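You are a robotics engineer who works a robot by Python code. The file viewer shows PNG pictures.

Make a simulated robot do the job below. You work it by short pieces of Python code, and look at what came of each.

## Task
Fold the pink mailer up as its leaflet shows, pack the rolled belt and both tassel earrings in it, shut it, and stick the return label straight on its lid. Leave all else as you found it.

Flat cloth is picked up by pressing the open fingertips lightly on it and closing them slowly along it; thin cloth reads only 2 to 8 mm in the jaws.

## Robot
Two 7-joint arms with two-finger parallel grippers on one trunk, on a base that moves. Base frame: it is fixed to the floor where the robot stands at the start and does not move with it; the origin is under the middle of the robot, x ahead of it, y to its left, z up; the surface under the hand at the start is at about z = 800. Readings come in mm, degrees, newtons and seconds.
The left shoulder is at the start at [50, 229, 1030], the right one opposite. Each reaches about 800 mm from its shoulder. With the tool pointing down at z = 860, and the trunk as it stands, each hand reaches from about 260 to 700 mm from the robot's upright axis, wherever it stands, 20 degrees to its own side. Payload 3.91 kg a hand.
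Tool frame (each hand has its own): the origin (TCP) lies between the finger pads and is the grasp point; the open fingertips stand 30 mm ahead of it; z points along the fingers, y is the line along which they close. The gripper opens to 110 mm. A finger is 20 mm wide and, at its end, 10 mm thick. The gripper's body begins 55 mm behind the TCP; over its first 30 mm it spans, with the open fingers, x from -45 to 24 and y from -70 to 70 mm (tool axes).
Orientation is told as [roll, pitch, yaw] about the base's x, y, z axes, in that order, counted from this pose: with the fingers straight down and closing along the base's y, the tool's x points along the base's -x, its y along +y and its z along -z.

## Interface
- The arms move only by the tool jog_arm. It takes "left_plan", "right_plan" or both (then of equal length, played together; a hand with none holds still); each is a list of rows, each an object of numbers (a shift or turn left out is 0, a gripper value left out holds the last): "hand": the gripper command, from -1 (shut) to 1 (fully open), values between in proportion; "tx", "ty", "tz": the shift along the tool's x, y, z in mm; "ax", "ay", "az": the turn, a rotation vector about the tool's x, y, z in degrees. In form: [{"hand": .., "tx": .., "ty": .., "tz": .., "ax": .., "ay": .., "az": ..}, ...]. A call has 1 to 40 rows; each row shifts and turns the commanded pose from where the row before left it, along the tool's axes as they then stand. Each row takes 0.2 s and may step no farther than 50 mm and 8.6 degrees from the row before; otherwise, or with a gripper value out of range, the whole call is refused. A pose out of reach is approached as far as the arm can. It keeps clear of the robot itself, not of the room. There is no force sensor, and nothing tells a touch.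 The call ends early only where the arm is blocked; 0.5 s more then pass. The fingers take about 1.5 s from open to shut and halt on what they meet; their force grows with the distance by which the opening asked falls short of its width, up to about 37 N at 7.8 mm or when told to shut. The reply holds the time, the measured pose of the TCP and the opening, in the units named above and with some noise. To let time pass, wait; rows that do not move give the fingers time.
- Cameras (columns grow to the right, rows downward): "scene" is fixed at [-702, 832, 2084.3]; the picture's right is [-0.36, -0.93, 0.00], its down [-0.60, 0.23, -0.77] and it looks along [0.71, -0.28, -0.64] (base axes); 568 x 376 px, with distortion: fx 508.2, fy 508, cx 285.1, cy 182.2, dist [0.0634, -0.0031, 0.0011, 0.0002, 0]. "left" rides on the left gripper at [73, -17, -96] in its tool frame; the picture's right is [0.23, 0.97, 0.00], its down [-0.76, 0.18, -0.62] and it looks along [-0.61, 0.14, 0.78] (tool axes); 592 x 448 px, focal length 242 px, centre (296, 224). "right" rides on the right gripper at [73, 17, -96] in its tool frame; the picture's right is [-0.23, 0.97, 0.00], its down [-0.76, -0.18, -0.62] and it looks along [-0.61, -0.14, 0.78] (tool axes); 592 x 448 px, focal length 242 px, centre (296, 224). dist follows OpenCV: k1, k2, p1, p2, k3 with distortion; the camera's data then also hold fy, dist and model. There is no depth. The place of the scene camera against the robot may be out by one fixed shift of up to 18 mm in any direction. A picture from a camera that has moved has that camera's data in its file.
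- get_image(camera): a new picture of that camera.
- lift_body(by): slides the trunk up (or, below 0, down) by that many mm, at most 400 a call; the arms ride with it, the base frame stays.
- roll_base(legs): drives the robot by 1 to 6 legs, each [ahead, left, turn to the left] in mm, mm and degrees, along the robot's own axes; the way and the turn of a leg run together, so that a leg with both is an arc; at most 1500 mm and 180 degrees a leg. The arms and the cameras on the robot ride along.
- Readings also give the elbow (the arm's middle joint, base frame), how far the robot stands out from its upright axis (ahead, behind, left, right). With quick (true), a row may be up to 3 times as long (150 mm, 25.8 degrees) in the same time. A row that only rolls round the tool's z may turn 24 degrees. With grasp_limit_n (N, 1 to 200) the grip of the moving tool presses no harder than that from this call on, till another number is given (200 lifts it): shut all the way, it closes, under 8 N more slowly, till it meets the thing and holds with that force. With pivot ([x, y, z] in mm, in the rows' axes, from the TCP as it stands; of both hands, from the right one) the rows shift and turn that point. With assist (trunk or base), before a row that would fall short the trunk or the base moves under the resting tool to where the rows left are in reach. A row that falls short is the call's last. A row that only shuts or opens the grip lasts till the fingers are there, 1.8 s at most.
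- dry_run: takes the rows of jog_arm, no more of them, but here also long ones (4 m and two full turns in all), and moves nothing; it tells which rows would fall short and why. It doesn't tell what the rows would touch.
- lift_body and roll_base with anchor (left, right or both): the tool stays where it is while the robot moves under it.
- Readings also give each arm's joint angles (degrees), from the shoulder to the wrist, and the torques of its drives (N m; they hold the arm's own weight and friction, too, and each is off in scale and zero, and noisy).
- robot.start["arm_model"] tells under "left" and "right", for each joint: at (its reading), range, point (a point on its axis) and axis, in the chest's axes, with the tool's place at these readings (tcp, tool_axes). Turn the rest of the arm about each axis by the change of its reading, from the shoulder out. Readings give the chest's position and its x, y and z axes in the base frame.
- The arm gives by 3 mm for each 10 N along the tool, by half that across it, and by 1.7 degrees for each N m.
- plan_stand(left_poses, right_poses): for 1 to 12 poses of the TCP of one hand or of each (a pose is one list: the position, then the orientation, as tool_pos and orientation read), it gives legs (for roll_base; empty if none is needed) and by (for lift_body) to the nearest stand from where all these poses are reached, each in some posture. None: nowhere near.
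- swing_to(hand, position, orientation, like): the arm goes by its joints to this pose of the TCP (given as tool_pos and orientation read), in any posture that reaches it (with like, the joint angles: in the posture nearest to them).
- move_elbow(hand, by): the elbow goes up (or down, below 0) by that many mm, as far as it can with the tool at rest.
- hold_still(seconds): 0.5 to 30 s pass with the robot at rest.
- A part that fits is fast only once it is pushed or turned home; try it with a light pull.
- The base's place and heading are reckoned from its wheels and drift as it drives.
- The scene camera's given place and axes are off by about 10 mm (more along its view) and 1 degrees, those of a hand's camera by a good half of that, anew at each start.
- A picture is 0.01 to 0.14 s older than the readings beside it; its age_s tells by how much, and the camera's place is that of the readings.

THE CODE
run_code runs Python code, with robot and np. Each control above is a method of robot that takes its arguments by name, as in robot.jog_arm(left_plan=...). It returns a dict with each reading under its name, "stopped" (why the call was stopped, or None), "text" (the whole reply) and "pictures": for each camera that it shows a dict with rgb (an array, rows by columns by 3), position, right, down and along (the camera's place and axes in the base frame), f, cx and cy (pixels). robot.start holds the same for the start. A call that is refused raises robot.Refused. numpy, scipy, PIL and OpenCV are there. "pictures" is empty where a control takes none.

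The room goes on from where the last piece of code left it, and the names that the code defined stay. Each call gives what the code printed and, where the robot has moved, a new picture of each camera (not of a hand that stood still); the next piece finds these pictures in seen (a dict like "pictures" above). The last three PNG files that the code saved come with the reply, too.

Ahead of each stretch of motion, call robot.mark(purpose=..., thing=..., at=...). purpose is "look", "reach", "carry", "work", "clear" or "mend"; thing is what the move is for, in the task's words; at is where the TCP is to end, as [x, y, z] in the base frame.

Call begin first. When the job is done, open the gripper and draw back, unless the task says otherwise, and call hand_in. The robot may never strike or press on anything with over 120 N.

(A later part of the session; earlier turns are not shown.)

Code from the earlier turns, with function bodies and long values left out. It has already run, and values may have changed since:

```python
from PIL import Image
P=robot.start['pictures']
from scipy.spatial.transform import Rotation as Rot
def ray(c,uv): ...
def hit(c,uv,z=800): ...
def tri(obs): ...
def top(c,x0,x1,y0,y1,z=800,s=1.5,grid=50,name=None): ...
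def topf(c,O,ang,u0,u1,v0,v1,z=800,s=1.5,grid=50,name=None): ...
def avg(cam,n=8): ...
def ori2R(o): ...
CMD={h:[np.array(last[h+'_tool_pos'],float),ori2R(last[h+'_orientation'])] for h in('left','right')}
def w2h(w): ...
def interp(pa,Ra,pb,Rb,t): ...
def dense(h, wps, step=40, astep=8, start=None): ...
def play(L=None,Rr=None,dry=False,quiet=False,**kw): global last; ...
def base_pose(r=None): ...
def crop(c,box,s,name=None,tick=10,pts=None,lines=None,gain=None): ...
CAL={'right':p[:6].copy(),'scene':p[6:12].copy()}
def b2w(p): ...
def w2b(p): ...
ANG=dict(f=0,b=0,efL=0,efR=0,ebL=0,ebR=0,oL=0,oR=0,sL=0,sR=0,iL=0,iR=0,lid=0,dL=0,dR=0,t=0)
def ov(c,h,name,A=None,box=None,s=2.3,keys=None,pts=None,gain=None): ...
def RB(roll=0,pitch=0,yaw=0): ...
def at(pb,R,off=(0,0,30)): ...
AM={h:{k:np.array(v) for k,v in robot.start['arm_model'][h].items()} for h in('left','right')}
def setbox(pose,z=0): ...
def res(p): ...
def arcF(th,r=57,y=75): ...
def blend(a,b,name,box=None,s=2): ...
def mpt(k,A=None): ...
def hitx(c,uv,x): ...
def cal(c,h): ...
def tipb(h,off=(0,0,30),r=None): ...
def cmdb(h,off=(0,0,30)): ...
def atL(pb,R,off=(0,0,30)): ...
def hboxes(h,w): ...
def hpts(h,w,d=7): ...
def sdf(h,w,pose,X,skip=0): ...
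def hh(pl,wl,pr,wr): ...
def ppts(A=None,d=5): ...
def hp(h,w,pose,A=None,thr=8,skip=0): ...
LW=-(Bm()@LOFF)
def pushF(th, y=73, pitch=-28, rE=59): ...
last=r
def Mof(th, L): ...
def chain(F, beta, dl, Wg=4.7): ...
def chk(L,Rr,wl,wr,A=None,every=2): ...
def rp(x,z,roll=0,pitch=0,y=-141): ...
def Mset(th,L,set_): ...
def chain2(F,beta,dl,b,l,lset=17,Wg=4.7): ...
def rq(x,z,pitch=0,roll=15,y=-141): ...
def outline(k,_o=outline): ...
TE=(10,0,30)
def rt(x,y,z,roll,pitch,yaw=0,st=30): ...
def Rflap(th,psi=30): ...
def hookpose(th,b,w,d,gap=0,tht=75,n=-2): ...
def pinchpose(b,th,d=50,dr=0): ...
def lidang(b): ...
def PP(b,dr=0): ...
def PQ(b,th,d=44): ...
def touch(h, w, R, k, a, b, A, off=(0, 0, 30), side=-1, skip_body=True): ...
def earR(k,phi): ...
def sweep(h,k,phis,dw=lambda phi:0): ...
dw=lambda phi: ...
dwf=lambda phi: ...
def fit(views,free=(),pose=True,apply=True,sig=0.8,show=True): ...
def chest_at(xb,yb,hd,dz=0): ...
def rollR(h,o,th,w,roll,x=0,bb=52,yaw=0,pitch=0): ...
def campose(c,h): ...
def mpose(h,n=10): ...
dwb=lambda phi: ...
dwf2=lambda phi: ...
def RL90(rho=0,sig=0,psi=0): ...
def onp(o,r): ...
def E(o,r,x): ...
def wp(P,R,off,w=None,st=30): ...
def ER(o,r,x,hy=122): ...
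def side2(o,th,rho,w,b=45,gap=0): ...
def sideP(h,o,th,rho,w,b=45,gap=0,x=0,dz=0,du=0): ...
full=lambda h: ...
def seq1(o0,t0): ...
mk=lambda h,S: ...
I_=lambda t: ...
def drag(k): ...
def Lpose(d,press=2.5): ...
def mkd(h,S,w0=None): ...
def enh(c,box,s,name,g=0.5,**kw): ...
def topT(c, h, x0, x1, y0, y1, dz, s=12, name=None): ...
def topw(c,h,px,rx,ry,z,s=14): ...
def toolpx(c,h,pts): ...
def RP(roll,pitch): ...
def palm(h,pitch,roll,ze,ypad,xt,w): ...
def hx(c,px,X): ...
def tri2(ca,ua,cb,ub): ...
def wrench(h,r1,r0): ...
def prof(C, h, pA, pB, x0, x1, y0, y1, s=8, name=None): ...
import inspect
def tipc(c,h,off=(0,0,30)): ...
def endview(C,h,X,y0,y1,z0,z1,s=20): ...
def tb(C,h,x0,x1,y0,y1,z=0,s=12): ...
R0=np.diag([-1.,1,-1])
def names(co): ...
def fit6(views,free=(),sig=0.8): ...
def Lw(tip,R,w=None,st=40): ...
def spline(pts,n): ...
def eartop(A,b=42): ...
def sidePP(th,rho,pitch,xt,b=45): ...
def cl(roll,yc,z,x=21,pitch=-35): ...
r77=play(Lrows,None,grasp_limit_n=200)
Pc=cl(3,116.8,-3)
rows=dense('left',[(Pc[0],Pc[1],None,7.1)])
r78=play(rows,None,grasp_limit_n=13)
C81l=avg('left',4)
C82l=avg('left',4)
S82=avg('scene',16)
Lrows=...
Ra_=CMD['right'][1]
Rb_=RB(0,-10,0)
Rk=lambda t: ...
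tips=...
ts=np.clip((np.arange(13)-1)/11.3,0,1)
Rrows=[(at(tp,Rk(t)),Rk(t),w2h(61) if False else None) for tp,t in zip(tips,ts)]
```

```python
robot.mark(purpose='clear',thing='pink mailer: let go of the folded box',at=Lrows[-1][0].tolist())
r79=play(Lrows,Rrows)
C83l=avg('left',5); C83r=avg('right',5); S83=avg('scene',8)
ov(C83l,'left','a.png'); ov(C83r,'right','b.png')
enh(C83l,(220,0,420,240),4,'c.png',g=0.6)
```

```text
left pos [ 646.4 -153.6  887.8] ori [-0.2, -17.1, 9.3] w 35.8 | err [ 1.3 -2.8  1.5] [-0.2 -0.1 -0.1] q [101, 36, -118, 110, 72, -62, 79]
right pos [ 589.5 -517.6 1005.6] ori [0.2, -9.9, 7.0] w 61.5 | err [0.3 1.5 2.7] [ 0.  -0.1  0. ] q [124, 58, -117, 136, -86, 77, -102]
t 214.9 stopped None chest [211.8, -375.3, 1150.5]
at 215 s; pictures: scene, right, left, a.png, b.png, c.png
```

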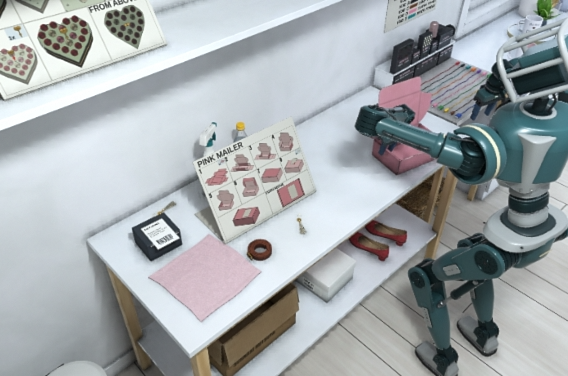

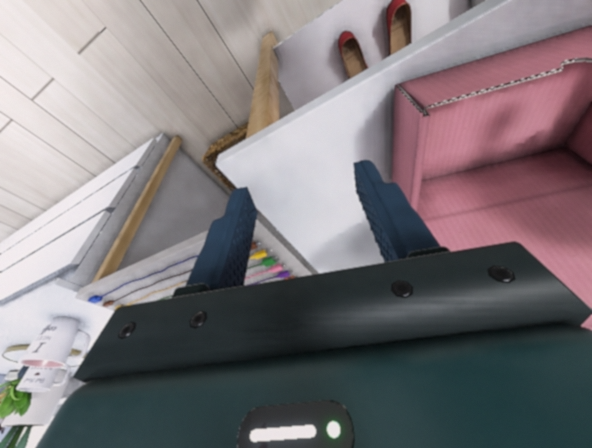

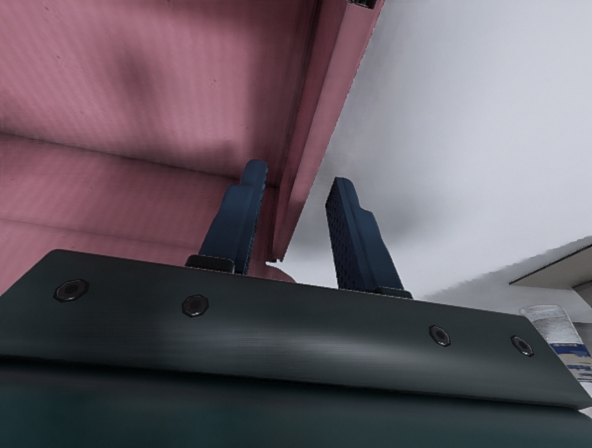

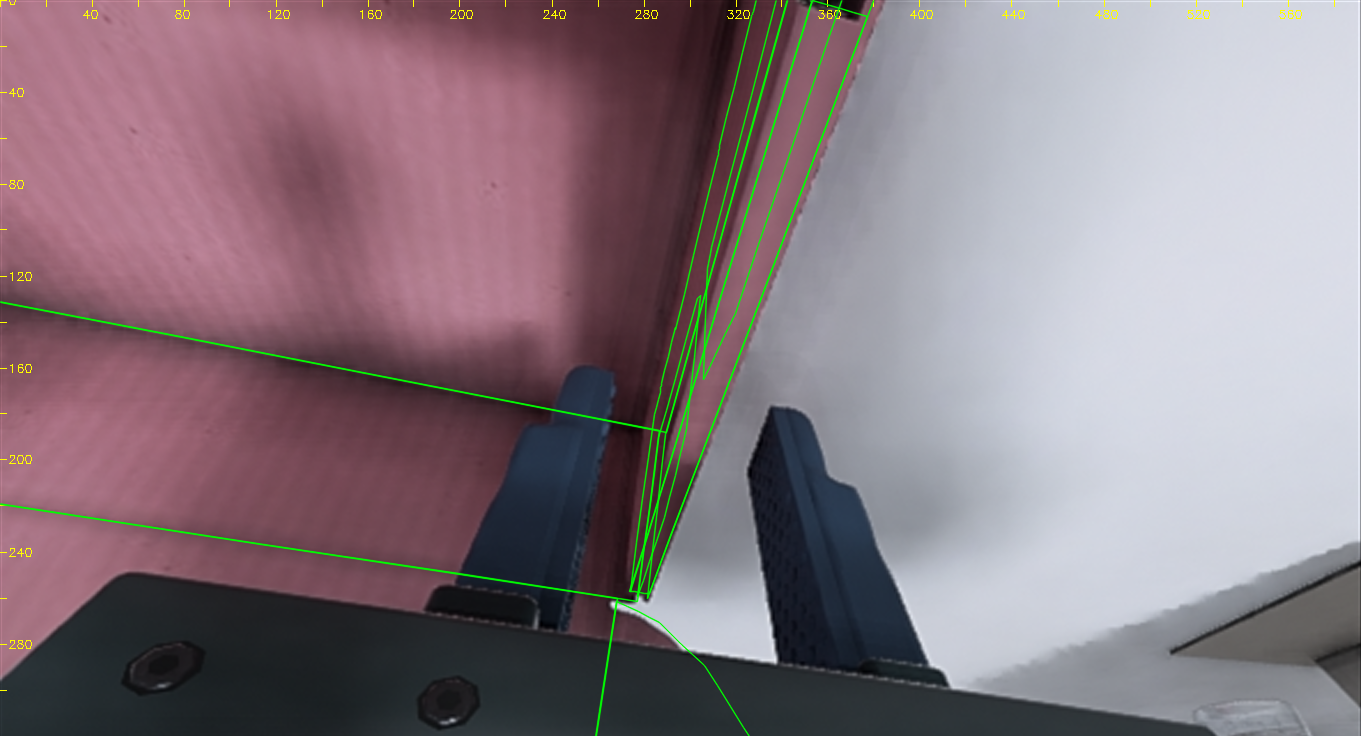

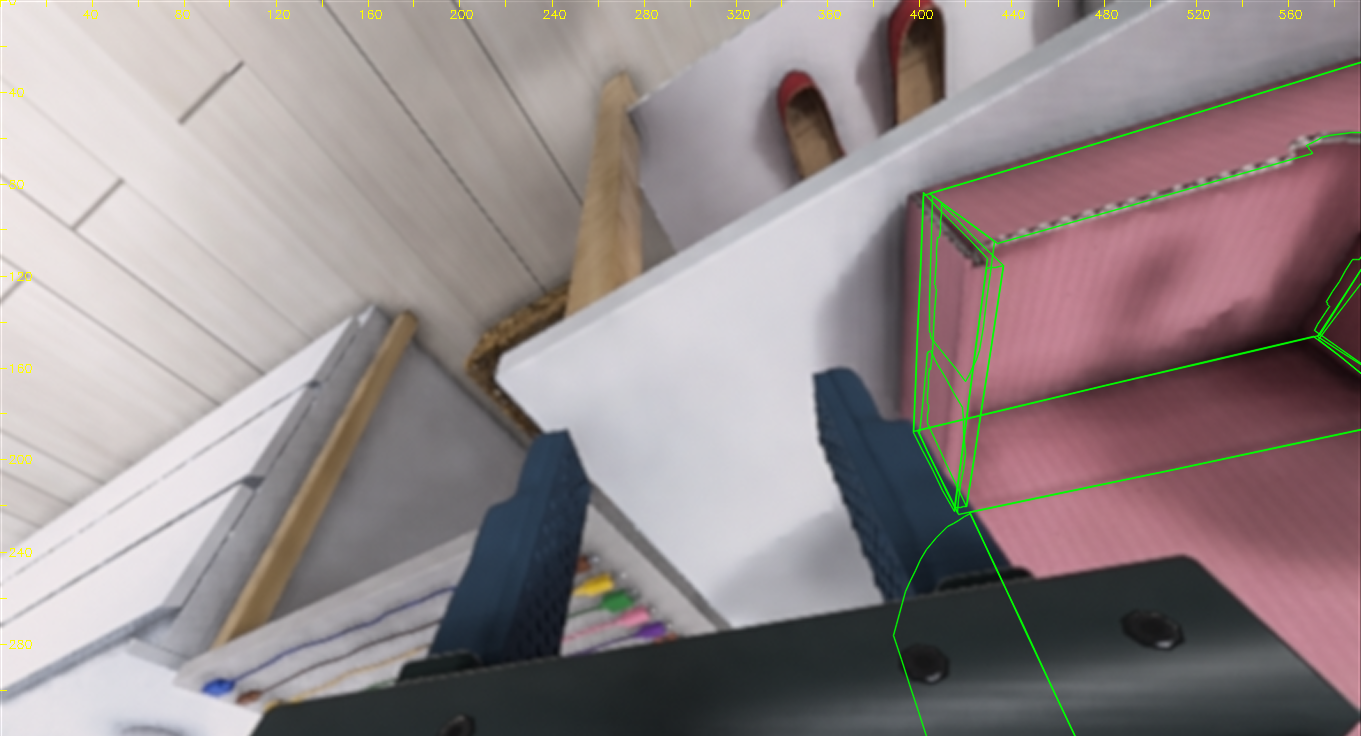

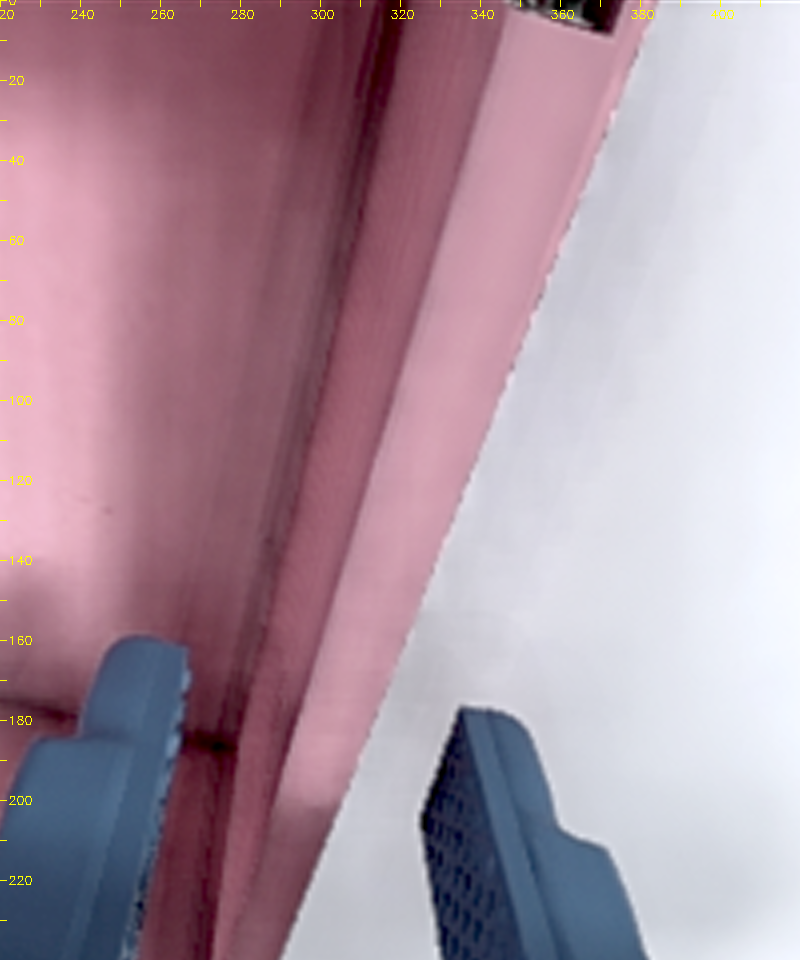

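```python
Sc=cal(S83,'scene'); Sc2=cal(S82,'scene')
top(Sc2,330,560,230,560,z=806,s=3.6,grid=20,name='a.png')
topf(Sc2,[0,0],21.8,380,1050,-100,750,z=801,s=1.4,grid=50,name='b.png')
print({k:(v['position'].round(),v['along'].round(2)) for k,v in P.items()})
crop(P['left'],(0,0,592,448),2,'c.png',tick=50)
```

```text
{'scene': (array([-702.,  832., 2084.]), array([ 0.71, -0.28, -0.64])), 'right': (array([ 386.,   36., 1150.]), array([ 0.61, -0.14, -0.78])), 'left': (array([ 279.,  439., 1194.]), array([ 0.61,  0.14, -0.78]))}
at 215 s; pictures: a.png, b.png, c.png
```

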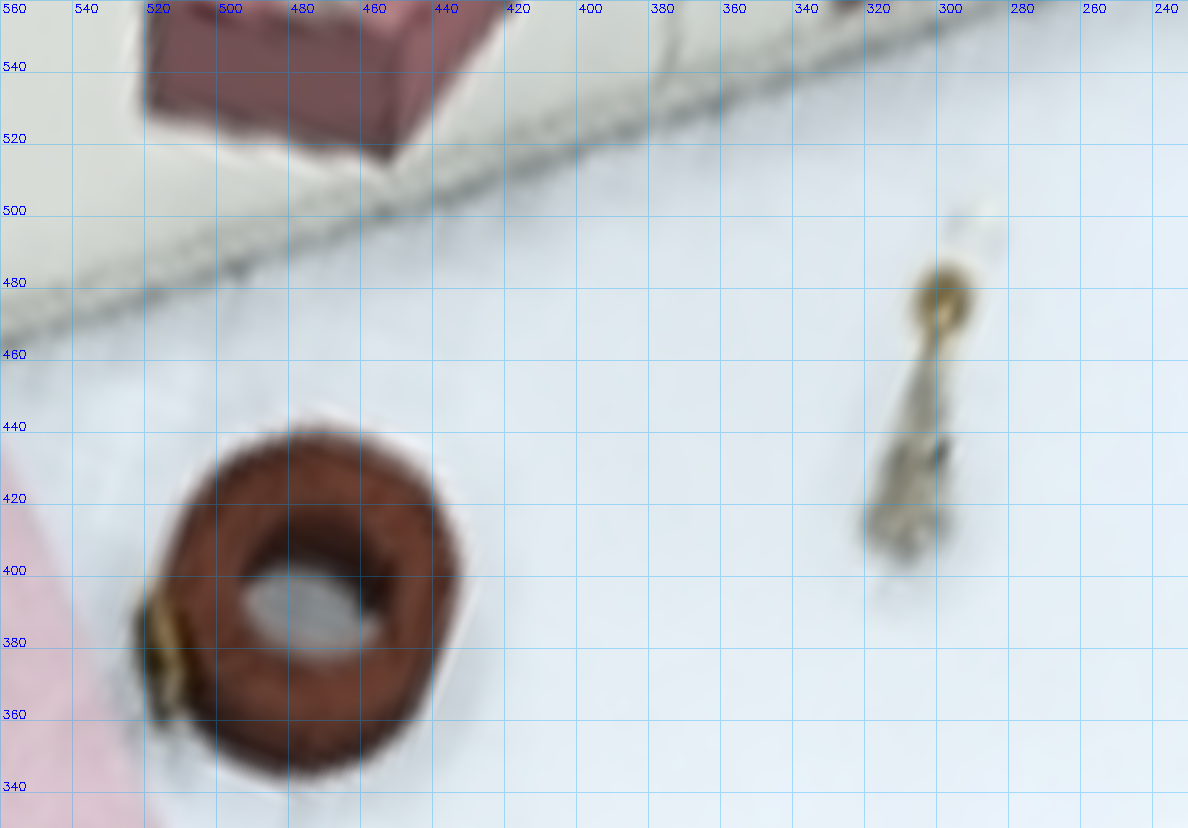

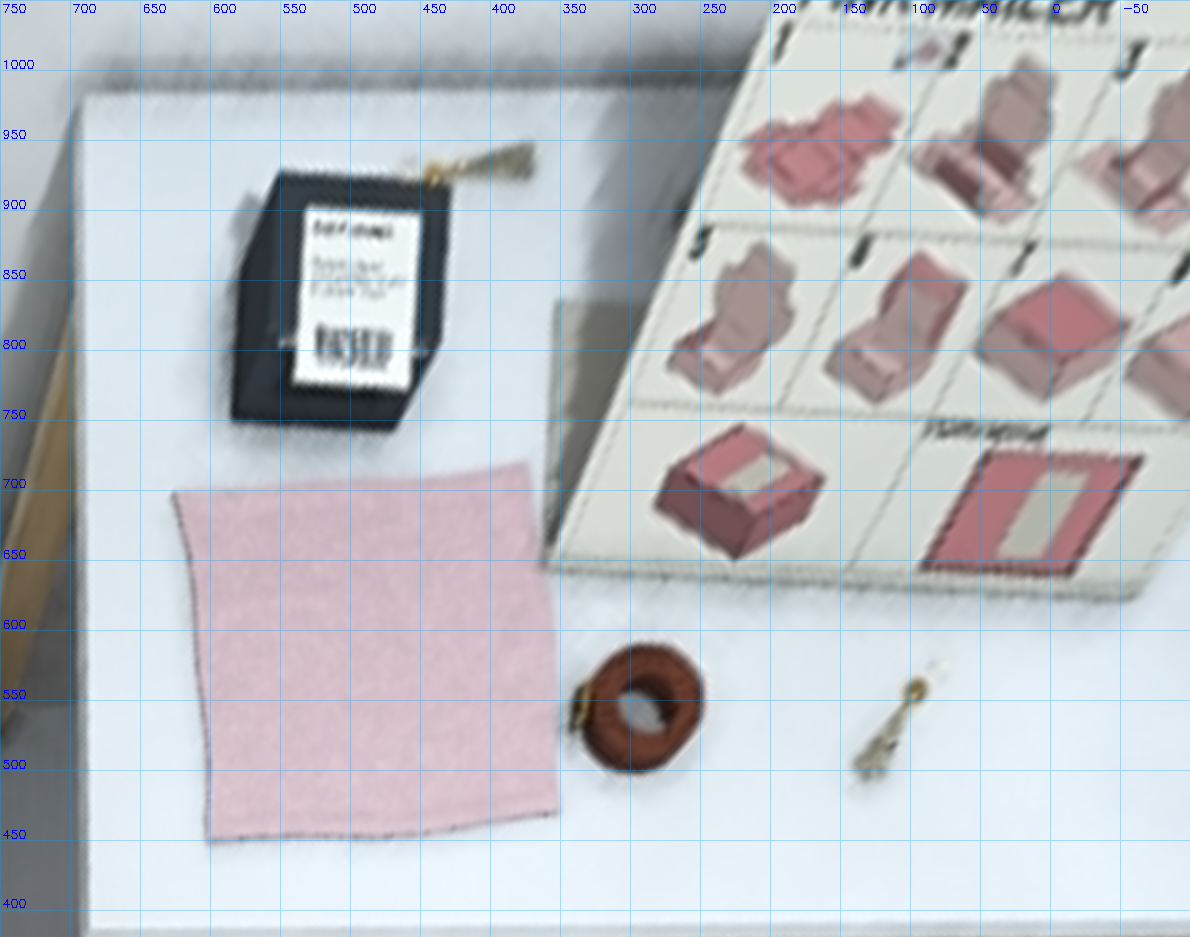

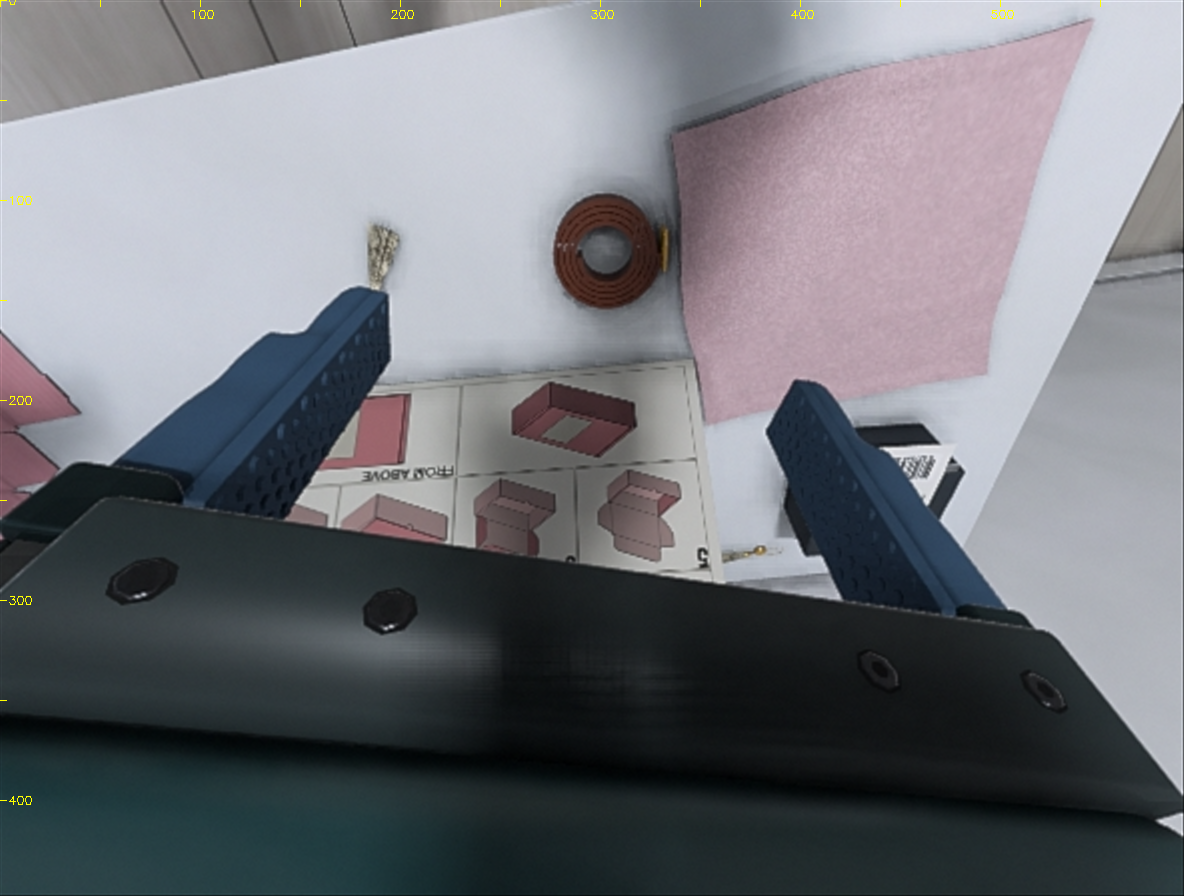

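```python
def tipW(h,pose=None,off=(0,0,30)):
    p,R=pose or CMD[h]; return p+R@np.array(off,float)+(LW if h=='left' else 0)
def atW(h,pw,R,off=(0,0,30)): return np.array(pw,float)-R@np.array(off,float)-(LW if h=='left' else 0)
def flow(h,pts,R1,n=None,step=42,w=None,wfrom=0,t0=0.0,t1=1.0,start=None,ease=True,off=(0,0,30)):
    # smooth way of the fingertips through pts (world), turning to R1 between the shares t0 and t1 of the rows
    from scipy.interpolate import CubicSpline
    p,Ra=start or CMD[h]; Q=np.array([tipW(h,(p,Ra),off)]+[np.array(x,float) for x in pts]); d=np.r_[0,np.cumsum(np.linalg.norm(np.diff(Q,axis=0),axis=1))]
    cs=CubicSpline(d,Q,bc_type='natural'); uu=np.linspace(0,d[-1],400); QQ=cs(uu); sl=np.r_[0,np.cumsum(np.linalg.norm(np.diff(QQ,axis=0),axis=1))]
    ang=np.degrees(Rot.from_matrix(R1@Ra.T).magnitude())
    n=n or int(np.ceil(max(sl[-1]/step+(1 if ease else 0),ang/8.2/(t1-t0),1)))
    wt=np.ones(n)
    if ease and n>3: wt[0]=wt[-1]=0.5
    ss=np.cumsum(wt)/wt.sum()*sl[-1]; out=[]
    for i,s_ in enumerate(ss):
        t=np.clip(((i+1)/n-t0)/(t1-t0),0,1); R=interp(np.zeros(3),Ra,np.zeros(3),R1,t)[1]
        out.append((atW(h,cs(np.interp(s_,sl,uu)),R,off),R,w2h(w) if (w is not None and i>=wfrom) else None))
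    return out
Re1=ori2R([0,-5,-9])
Lrows=flow('left',[b2w([2,120,95]),b2w([-30,200,135]),(490,150,925),(432,305,872)],Re1,w=42,wfrom=2,t0=0.1)
for q in Lrows: print(tipW('left',q[:2]).round(0),hp('left',40,q[:2],thr=10))
play(Lrows,None,dry=True)
```

```text
[ 651. -153.  879.] {}
[ 639. -140.  914.] {}
[ 620. -108.  931.] {}
[601. -73. 939.] {}
[582. -38. 943.] {}
[563.  -2. 946.] {}
[544.  34. 945.] {}
[526.  70. 942.] {}
[509. 106. 936.] {}
[493. 142. 927.] {}
[478. 179. 917.] {}
[465. 215. 905.] {}
[451. 251. 892.] {}
[438. 287. 879.] {}
[432. 305. 872.] {}
left every row is in reach
at 215 s; pictures: scene
```

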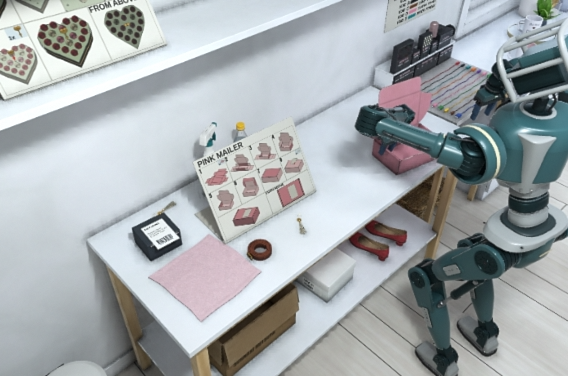

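```python
robot.mark(purpose='reach',thing='first tassel earring',at=Lrows[-1][0].tolist())
r80=play(Lrows,None)
C84l=avg('left',6); Cl=cal(C84l,'left')
top(Cl,370,530,240,370,z=807,s=6,grid=10,name='a.png')
crop(C84l,(200,40,400,260),4,'b.png',tick=20)
print(tipW('left',campose(C84l,'left')))
```

```text
left pos [429.2 307.  901.9] ori [-0.1, -5.2, -9.2] w 41.6 | err [ 0.3 -0.8  1.8] [-0.1 -0.2 -0.2] q [109, 95, -118, 80, 93, -77, -36]
right pos [ 589.4 -517.7 1005.4] ori [0.2, -9.9, 7.0] w 61.5 | err [0.2 1.4 2.5] [ 0.  -0.1  0. ] q [124, 58, -117, 136, -86, 77, -102]
t 218.4 stopped None chest [211.5, -375.4, 1147.4]
[433.31743721 302.74362482 872.39161827]
at 218 s; pictures: scene, left, a.png, b.png
```

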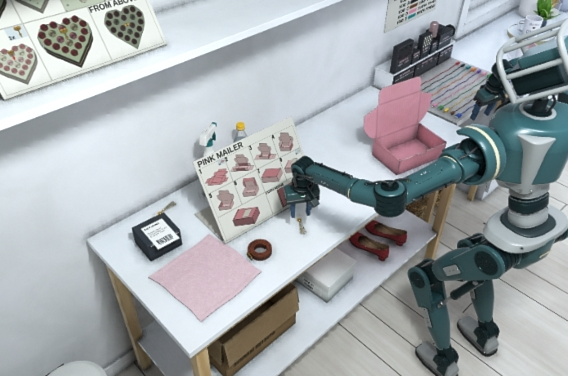

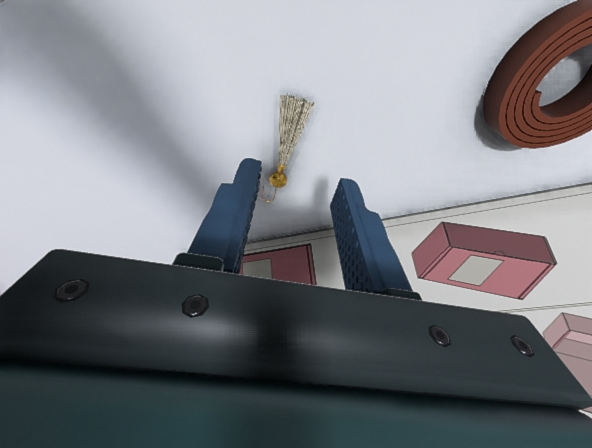

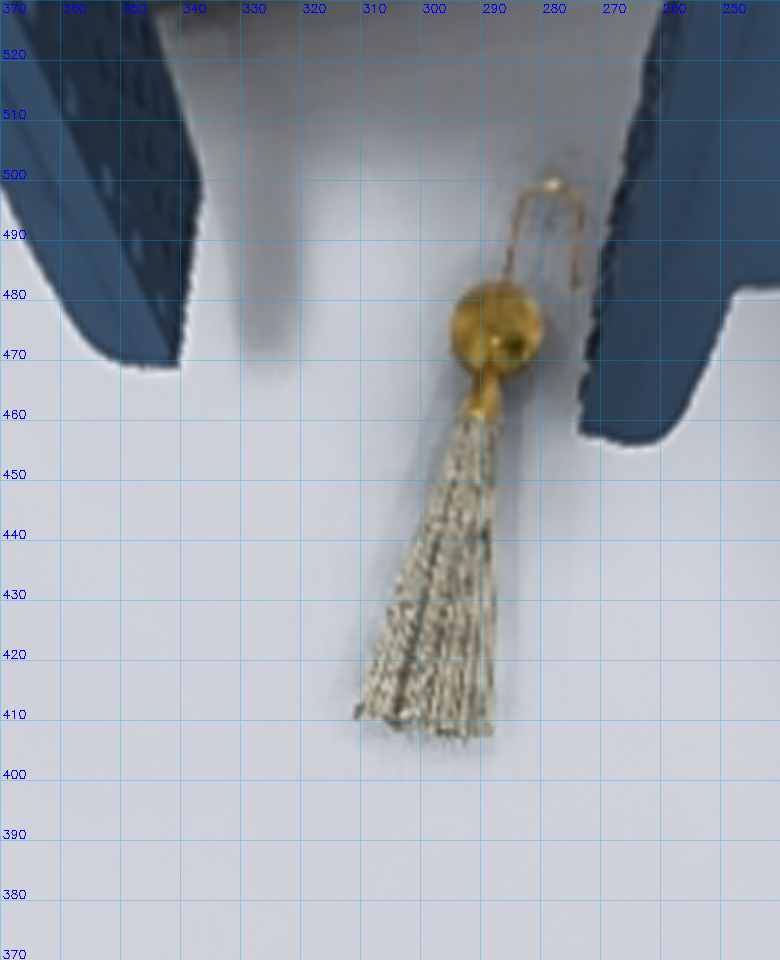

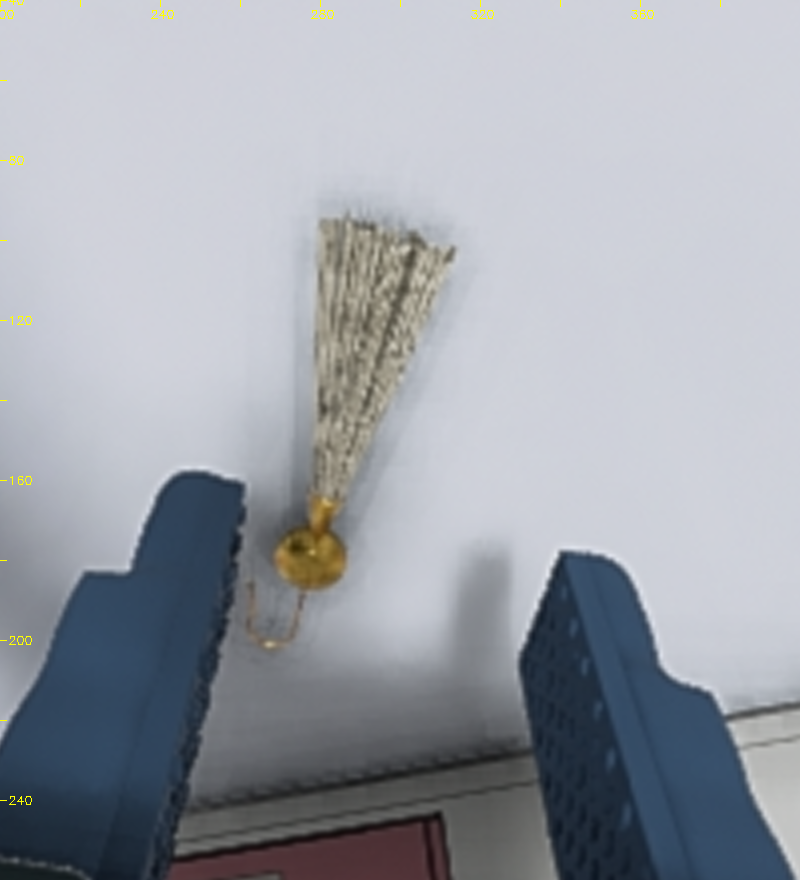

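```python
Re1=ori2R([0,0,-10])
rows=flow('left',[(436,296.5,835),(437,295.5,802)],Re1,n=4,w=36)
robot.mark(purpose='reach',thing='first tassel earring',at=rows[-1][0].tolist())
r81=play(rows,None,grasp_limit_n=10)
C85l=avg('left',5); Cl=cal(C85l,'left')
top(Cl,370,530,240,370,z=805,s=6,grid=10,name='a.png')
print(tipW('left',campose(C85l,'left')),wrench('left',r81,r80))
def tri_pts(Ca,Cb,h,pairs):
    for ua,ub in pairs: print(tri([(cal(Ca,h),ua),(cal(Cb,h),ub)]))
crop(C85l,(200,40,400,260),4,'b.png',tick=20)
```

```text
left pos [438.3 296.1 831.5] ori [-0.1, 0.1, -10.1] w 35.7 | err [ 1.9 -1.8  1.3] [-0.1  0.1 -0.1] q [100, 87, -125, 76, 97, -66, -34]
right pos [ 589.4 -517.6 1005.5] ori [0.2, -9.9, 7.0] w 61.5 | err [0.2 1.5 2.6] [ 0.  -0.1  0. ] q [124, 58, -117, 136, -86, 77, -102]
t 219.6 stopped None chest [211.5, -375.3, 1147.4]
[437.40120899 294.01682133 802.11062813] (array([-2.7,  4.5,  0.3]), array([-0.97, -0.37, -0.02]))
at 220 s; pictures: scene, left, a.png, b.png
```

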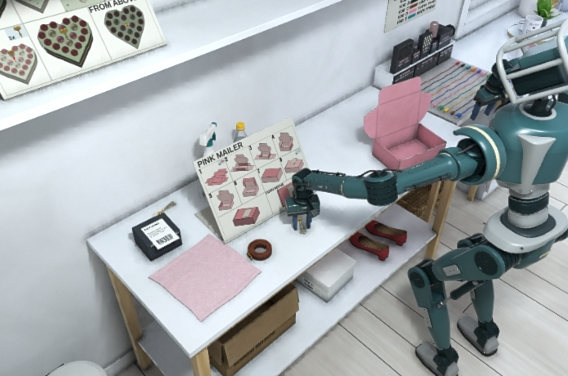

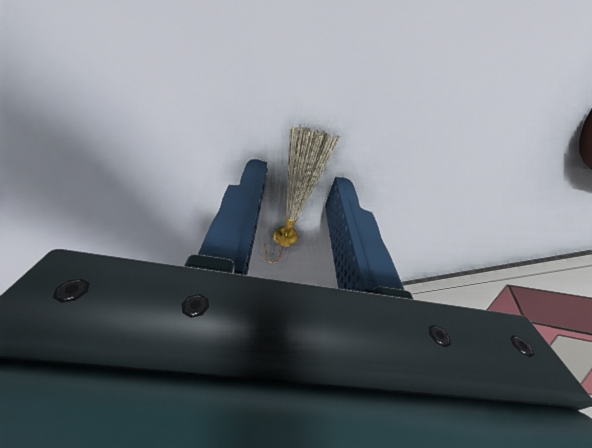

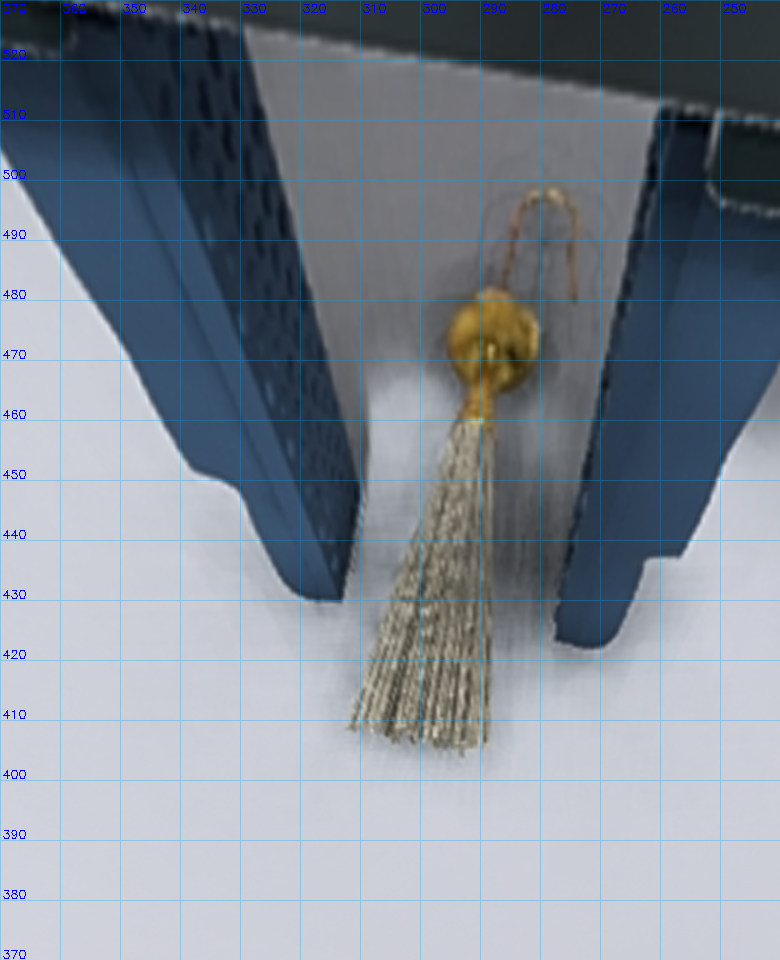

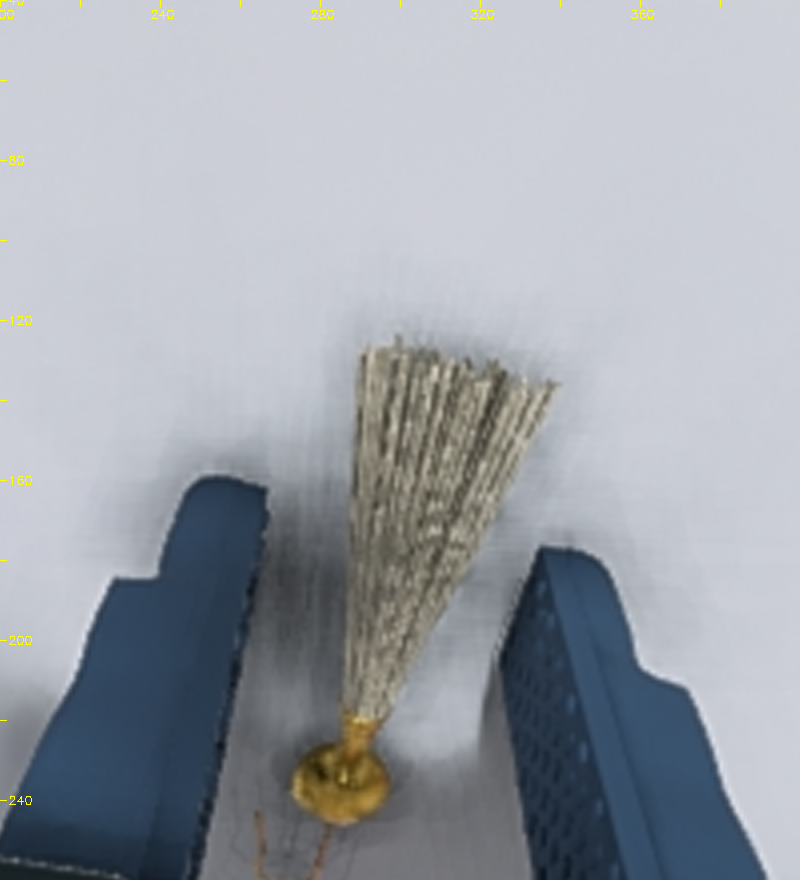

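```python
tri_pts(C84l,C85l,'left',[((280,94.5),(290.3,127)),((313.5,102),(339,135.5)),((277.5,179.5),(285,235.5)),((281,165),(289.5,220)),((262.5,186),(264.5,243))])
# belt, from the start picture and this one
Cs=cal(P['left'],'left')
top(Cs,330,450,420,540,z=825,s=6,grid=10,name='a.png')
top(cal(C84l,'left'),330,450,420,540,z=825,s=6,grid=10,name='b.png')
```

```text
(array([405.60423284, 288.57862755, 808.84984499]), [array([ 0.6, -1.9]), array([-0.9,  2.6])])
(array([408.62944129, 311.06012085, 808.35943539]), [array([ 0.6, -2.1]), array([-0.9,  2.9])])
(array([485.34763466, 286.7981258 , 791.06131555]), [array([ 0.7, -0.2]), array([-1. ,  0.3])])
(array([465.65940238, 289.82934244, 797.98624282]), [array([ 0.5, -0.1]), array([-0.6,  0.2])])
(array([496.66623138, 271.72028584, 787.47307003]), [array([ 0.5, -0. ]), array([-0.6,  0.1])])
at 220 s; pictures: a.png, b.png
```

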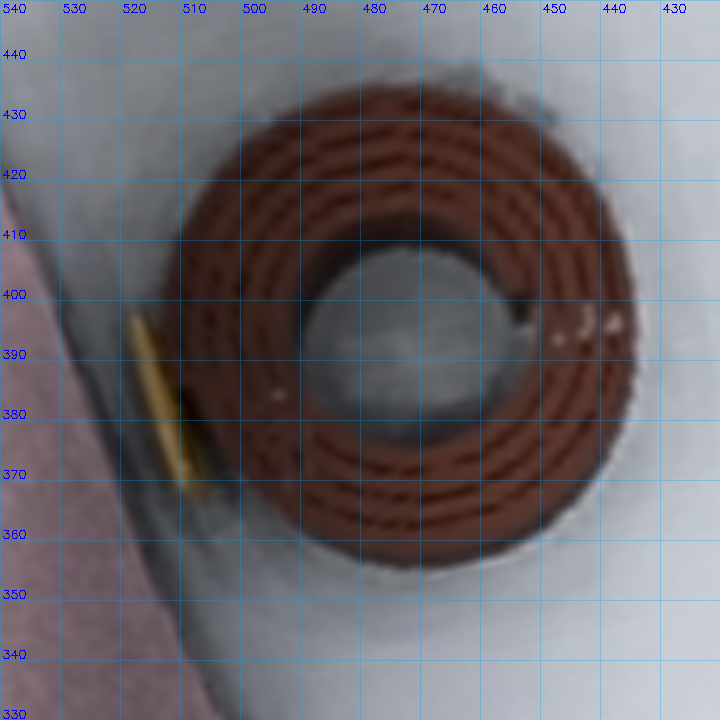

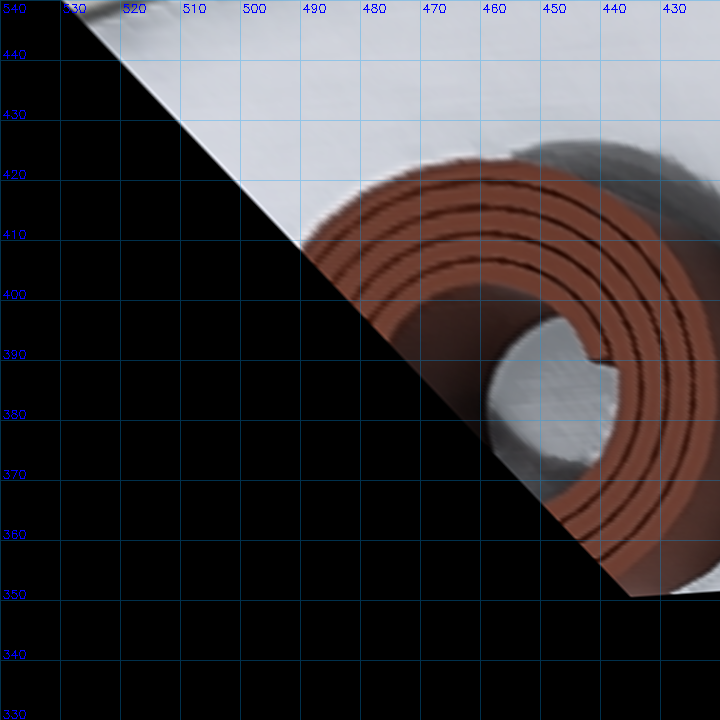

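```python
pq=atW('left',(437,296.5,800.5),Re1)
robot.mark(purpose='reach',thing='first tassel earring: grasp it',at=pq.tolist())
r82=play([(pq,Re1,None),(pq,Re1,-1)],None,grasp_limit_n=10)
rows=flow('left',[(437,295,830),(440,288,862)],Re1,n=3,ease=False)
robot.mark(purpose='carry',thing='first tassel earring',at=rows[-1][0].tolist())
r83=play(rows,None)
C86l=avg('left',4); crop(C86l,(200,40,400,280),4,'a.png',tick=20)
```

```text
left pos [438.1 297.4 832. ] ori [-0.1, 0.2, -10.1] w 16.0 | err [ 1.7 -1.5  3.3] [-0.1  0.2 -0.1] q [99, 87, -125, 75, 97, -66, -34]
right pos [ 589.4 -517.6 1005.4] ori [0.2, -9.9, 7.0] w 61.5 | err [0.2 1.5 2.5] [ 0.  -0.1  0. ] q [124, 58, -117, 136, -86, 77, -102]
t 221.4 stopped None chest [211.6, -375.3, 1147.4]
left pos [439.5 290.  890.4] ori [-0.1, 0.1, -10.1] w 16.0 | err [ 0.1 -0.4  0.2] [-0.1  0.1 -0.1] q [105, 91, -117, 81, 91, -78, -31]
right pos [ 589.5 -517.5 1005.4] ori [0.2, -9.9, 7.0] w 61.5 | err [0.3 1.6 2.5] [ 0.  -0.1  0. ] q [124, 58, -117, 136, -86, 77, -102]
t 222.5 stopped None chest [211.6, -375.3, 1147.4]
at 222 s; pictures: scene, left, a.png
```

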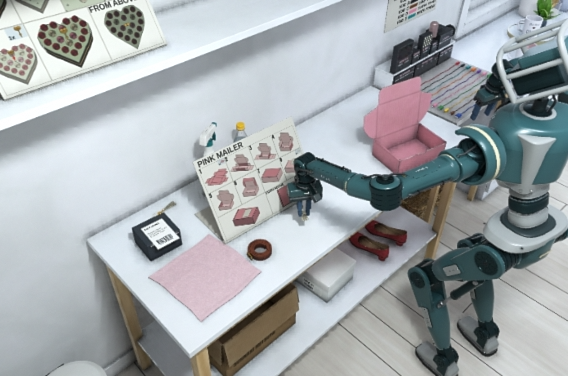

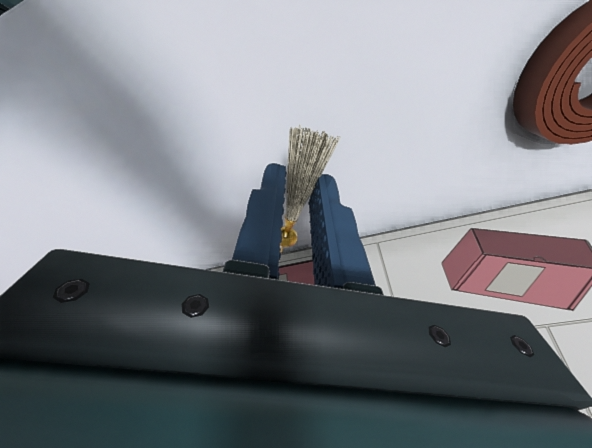

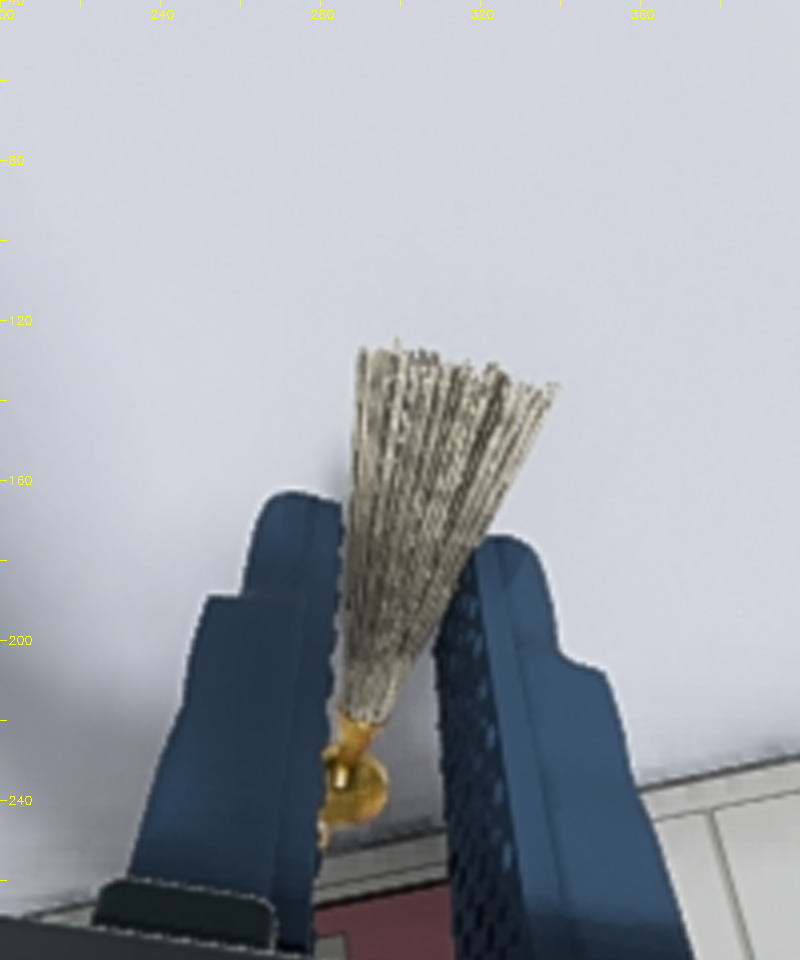

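```python
Rd=RB(0,0,0)
rows=flow('left',[(490,150,915),b2w([-30,190,125]),b2w([-9,90,105]),b2w([-7,68,60]),b2w([-7,68,3])],Rd,t1=0.7)
for q in rows: print(w2b(tipW('left',q[:2])).round(0),hp('left',18,q[:2],thr=12))
chk(rows,None,18,61,every=3)
play(rows,None,dry=True)
```

```text
[-128.  568.   66.] {}
[-122.  532.   81.] {}
[-115.  495.   95.] {}
[-108.  458.  107.] {}
[-98. 420. 116.] {}
[-88. 383. 121.] {}
[-76. 345. 124.] {}
[-64. 307. 125.] {}
[-52. 269. 125.] {}
[-41. 231. 125.] {}
[-31. 193. 125.] {}
[-21. 154. 125.] {}
[-13. 116. 120.] {}
[-8. 84. 98.] {}
[-7. 68. 62.] {}
[-7. 66. 23.] {}
[-7. 68.  3.] {'base': (4.0, 0), 'table': np.float64(5.0)}
hh [685.2, 576.6, 467.9, 359.8, 247.4, 212.5]
left every row is in reach
at 222 s; pictures: scene
```

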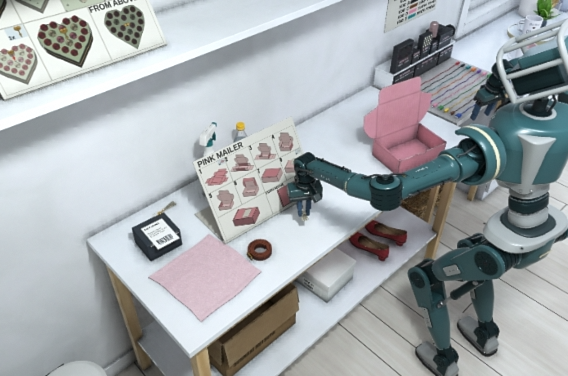

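```python
robot.mark(purpose='carry',thing='first tassel earring',at=rows[-1][0].tolist())
r84=play(rows,None)
C87l=avg('left',4); ov(C87l,'left','a.png')
print(tipc(C87l,'left'))
```

```text
left pos [ 646.3 -201.   837.2] ori [0.0, 0.0, 9.2] w 16.0 | err [ 0.4 -0.8  2.6] [ 0.   0.  -0.2] q [90, 25, -113, 93, 89, -67, 67]
right pos [ 589.4 -517.6 1005.4] ori [0.2, -9.9, 7.0] w 61.5 | err [0.2 1.5 2.5] [ 0.  -0.1  0. ] q [125, 58, -118, 136, -86, 77, -102]
t 226.4 stopped None chest [210.6, -375.5, 1148.6]
[-7.34591593 67.66950653  4.18564369]
at 226 s; pictures: scene, left, a.png
```

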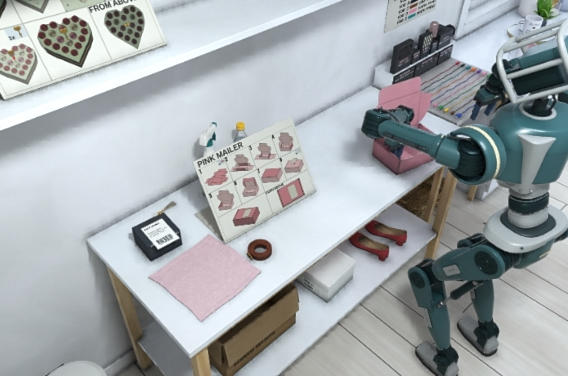

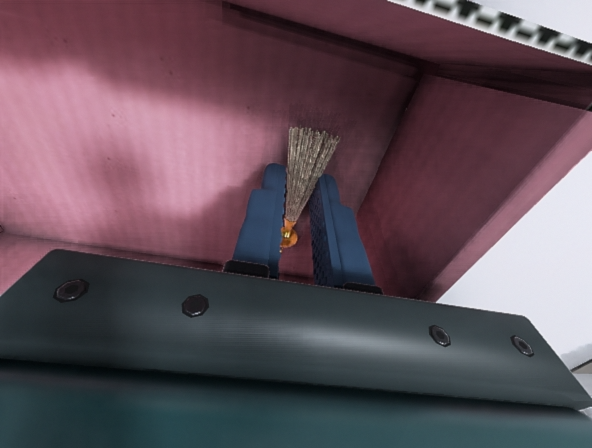

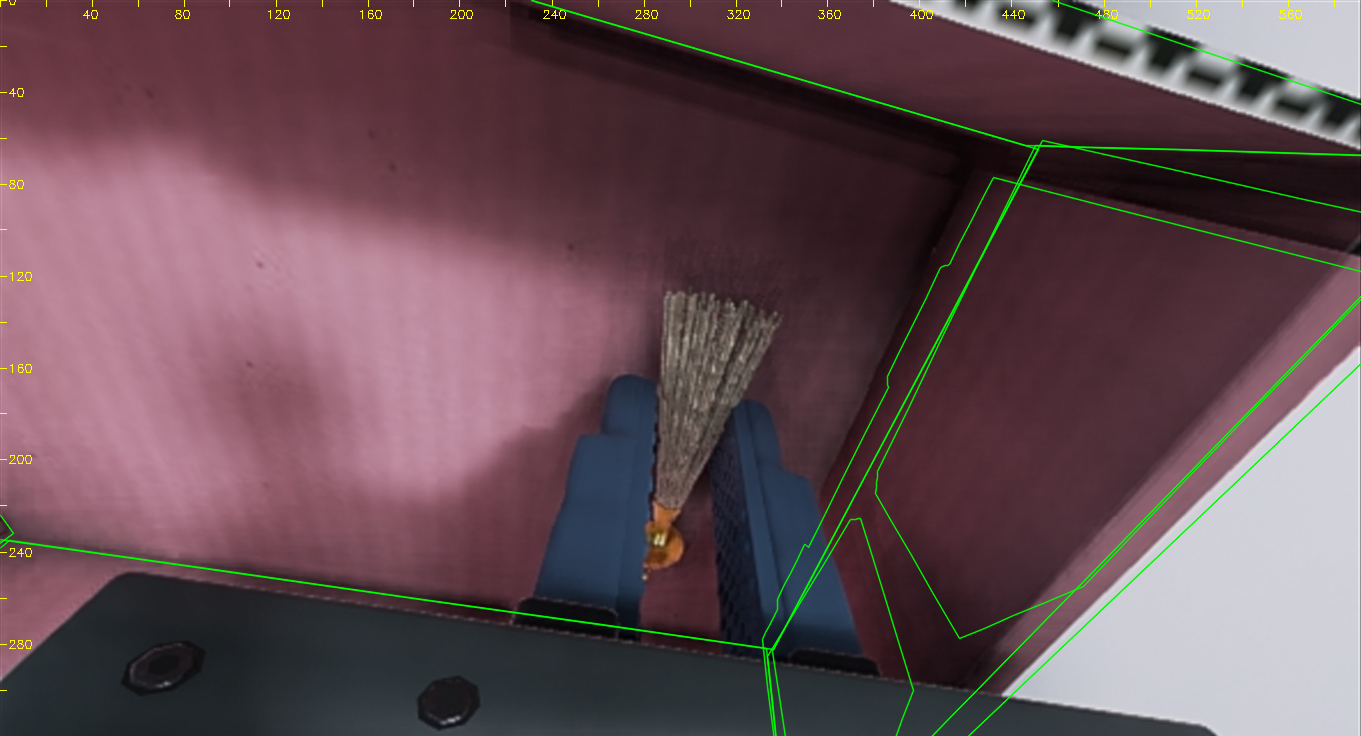

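```python
TH=np.radians(21.8); TU=np.array([np.cos(TH),np.sin(TH),0]); TV=np.array([-np.sin(TH),np.cos(TH),0])
def t2w(u,v,z=0): return u*TU+v*TV+np.array([0,0,z])
def w2t(p): return np.array([p[0]*TU[0]+p[1]*TU[1],p[0]*TV[0]+p[1]*TV[1],p[2] if len(p)>2 else 0])
print(robot.start['stands out'],last['stands out'],robot.start['chest position'])
print(w2t(base_pose()[:2]))
def RT(yaw,tilt=0,az=0):
    # fingers down, turned by yaw from the table's u; then leaned so the tips go towards azimuth az (table axes)
    d=np.cos(np.radians(az))*TU+np.sin(np.radians(az))*TV
    return Rot.from_rotvec(np.radians(tilt)*np.cross([0,0,-1],d)).as_matrix()@ori2R([0,0,21.8+yaw])
def R2ori(R): return Rot.from_matrix(R@R0.T).as_euler('xyz',degrees=True)
for tilt in (0,7,15):
    Rq=RT(-82,tilt,8); pq=atW('left',t2w(930,395,802),Rq)
    rr=robot.plan_stand(left_poses=[list(pq)+list(R2ori(Rq))]); print(tilt,rr['text'])
print({k:np.round(v,1) for k,v in AM['left'].items() if k in('range',)})
print(robot.start['arm_model']['left'])
```

```text
[505.0, 295.0, 558.0, 299.0] [505.0, 295.0, 411.0, 548.0] [0.0, -1.1, 1030.3]
[  55.64482499 -426.89364419    0.        ]
0 legs: None
by: None
7 legs: None
by: None
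15 legs: [[-75.0, 600.0, 0.0], [0.0, 0.0, -60.0]]
by: -100.0
{'range': array([[ -66.,  170.],
       [ -23.,  147.],
       [-147.,  147.],
       [   2.,  144.],
       [-164.,  164.],
       [-115.,  115.],
       [-172.,  172.]])}
{'at': [-0.64, 120.55, 20.41, 90.27, 122.15, -106.71, 10.93], 'range': [[-66.0, 170.0], [-23.0, 147.0], [-147.0, 147.0], [2.0, 144.0], [-164.0, 164.0], [-115.0, 115.0], [-172.0, 172.0]], 'point': [[50.0, 164.6, 0.0], [50.0, 229.0, 0.0], [50.5, 309.1, 47.3], [70.6, 492.4, 163.4], [161.0, 492.2, 201.2], [352.9, 455.2, 259.8], [352.9, 455.2, 204.8]], 'axis': [[0.0, -1.0, 0.0], [0.9999, 0.0, -0.0111], [-0.0056, -0.8612, -0.5083], [0.3398, 0.4764, -0.8109], [-0.9404, 0.1813, -0.2876], [-0.1893, -0.9819, 0.0], [0.0, 0.0, 1.0]], 'slides': [False, False, False, False, False, False, False], 'tcp': [352.9, 455.2, 69.8], 'tool_axes': [[-1.0, -0.0003, 0.0], [-0.0003, 1.0, 0.0], [0.0, 0.0, -1.0]]}
at 226 s; pictures: scene
```

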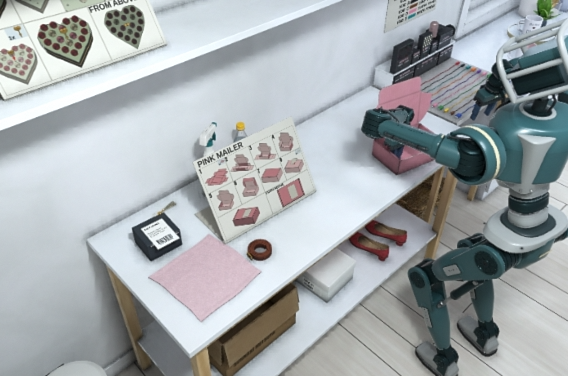

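```python
Sc=cal(S82,'scene')
def hT(px,z): return w2t(hit(Sc,px,z)).round(0)
def vert(pxb,pxt):
    b=hit(Sc,pxb,800.5); d=ray(Sc,pxt); c=Sc['position']; t=((b-c)[:2]@d[:2])/(d[:2]@d[:2]); return w2t(b).round(0),round((c+t*d)[2])
crop(S82,(120,190,200,270),14,'a.png',tick=5,gain=1.6)
crop(S82,(170,100,290,230),9,'b.png',tick=5)
Cs=cal(P['left'],'left'); crop(P['left'],(340,190,500,300),7,'c.png',tick=10)
```

```text
at 226 s; pictures: a.png, b.png, c.png
```

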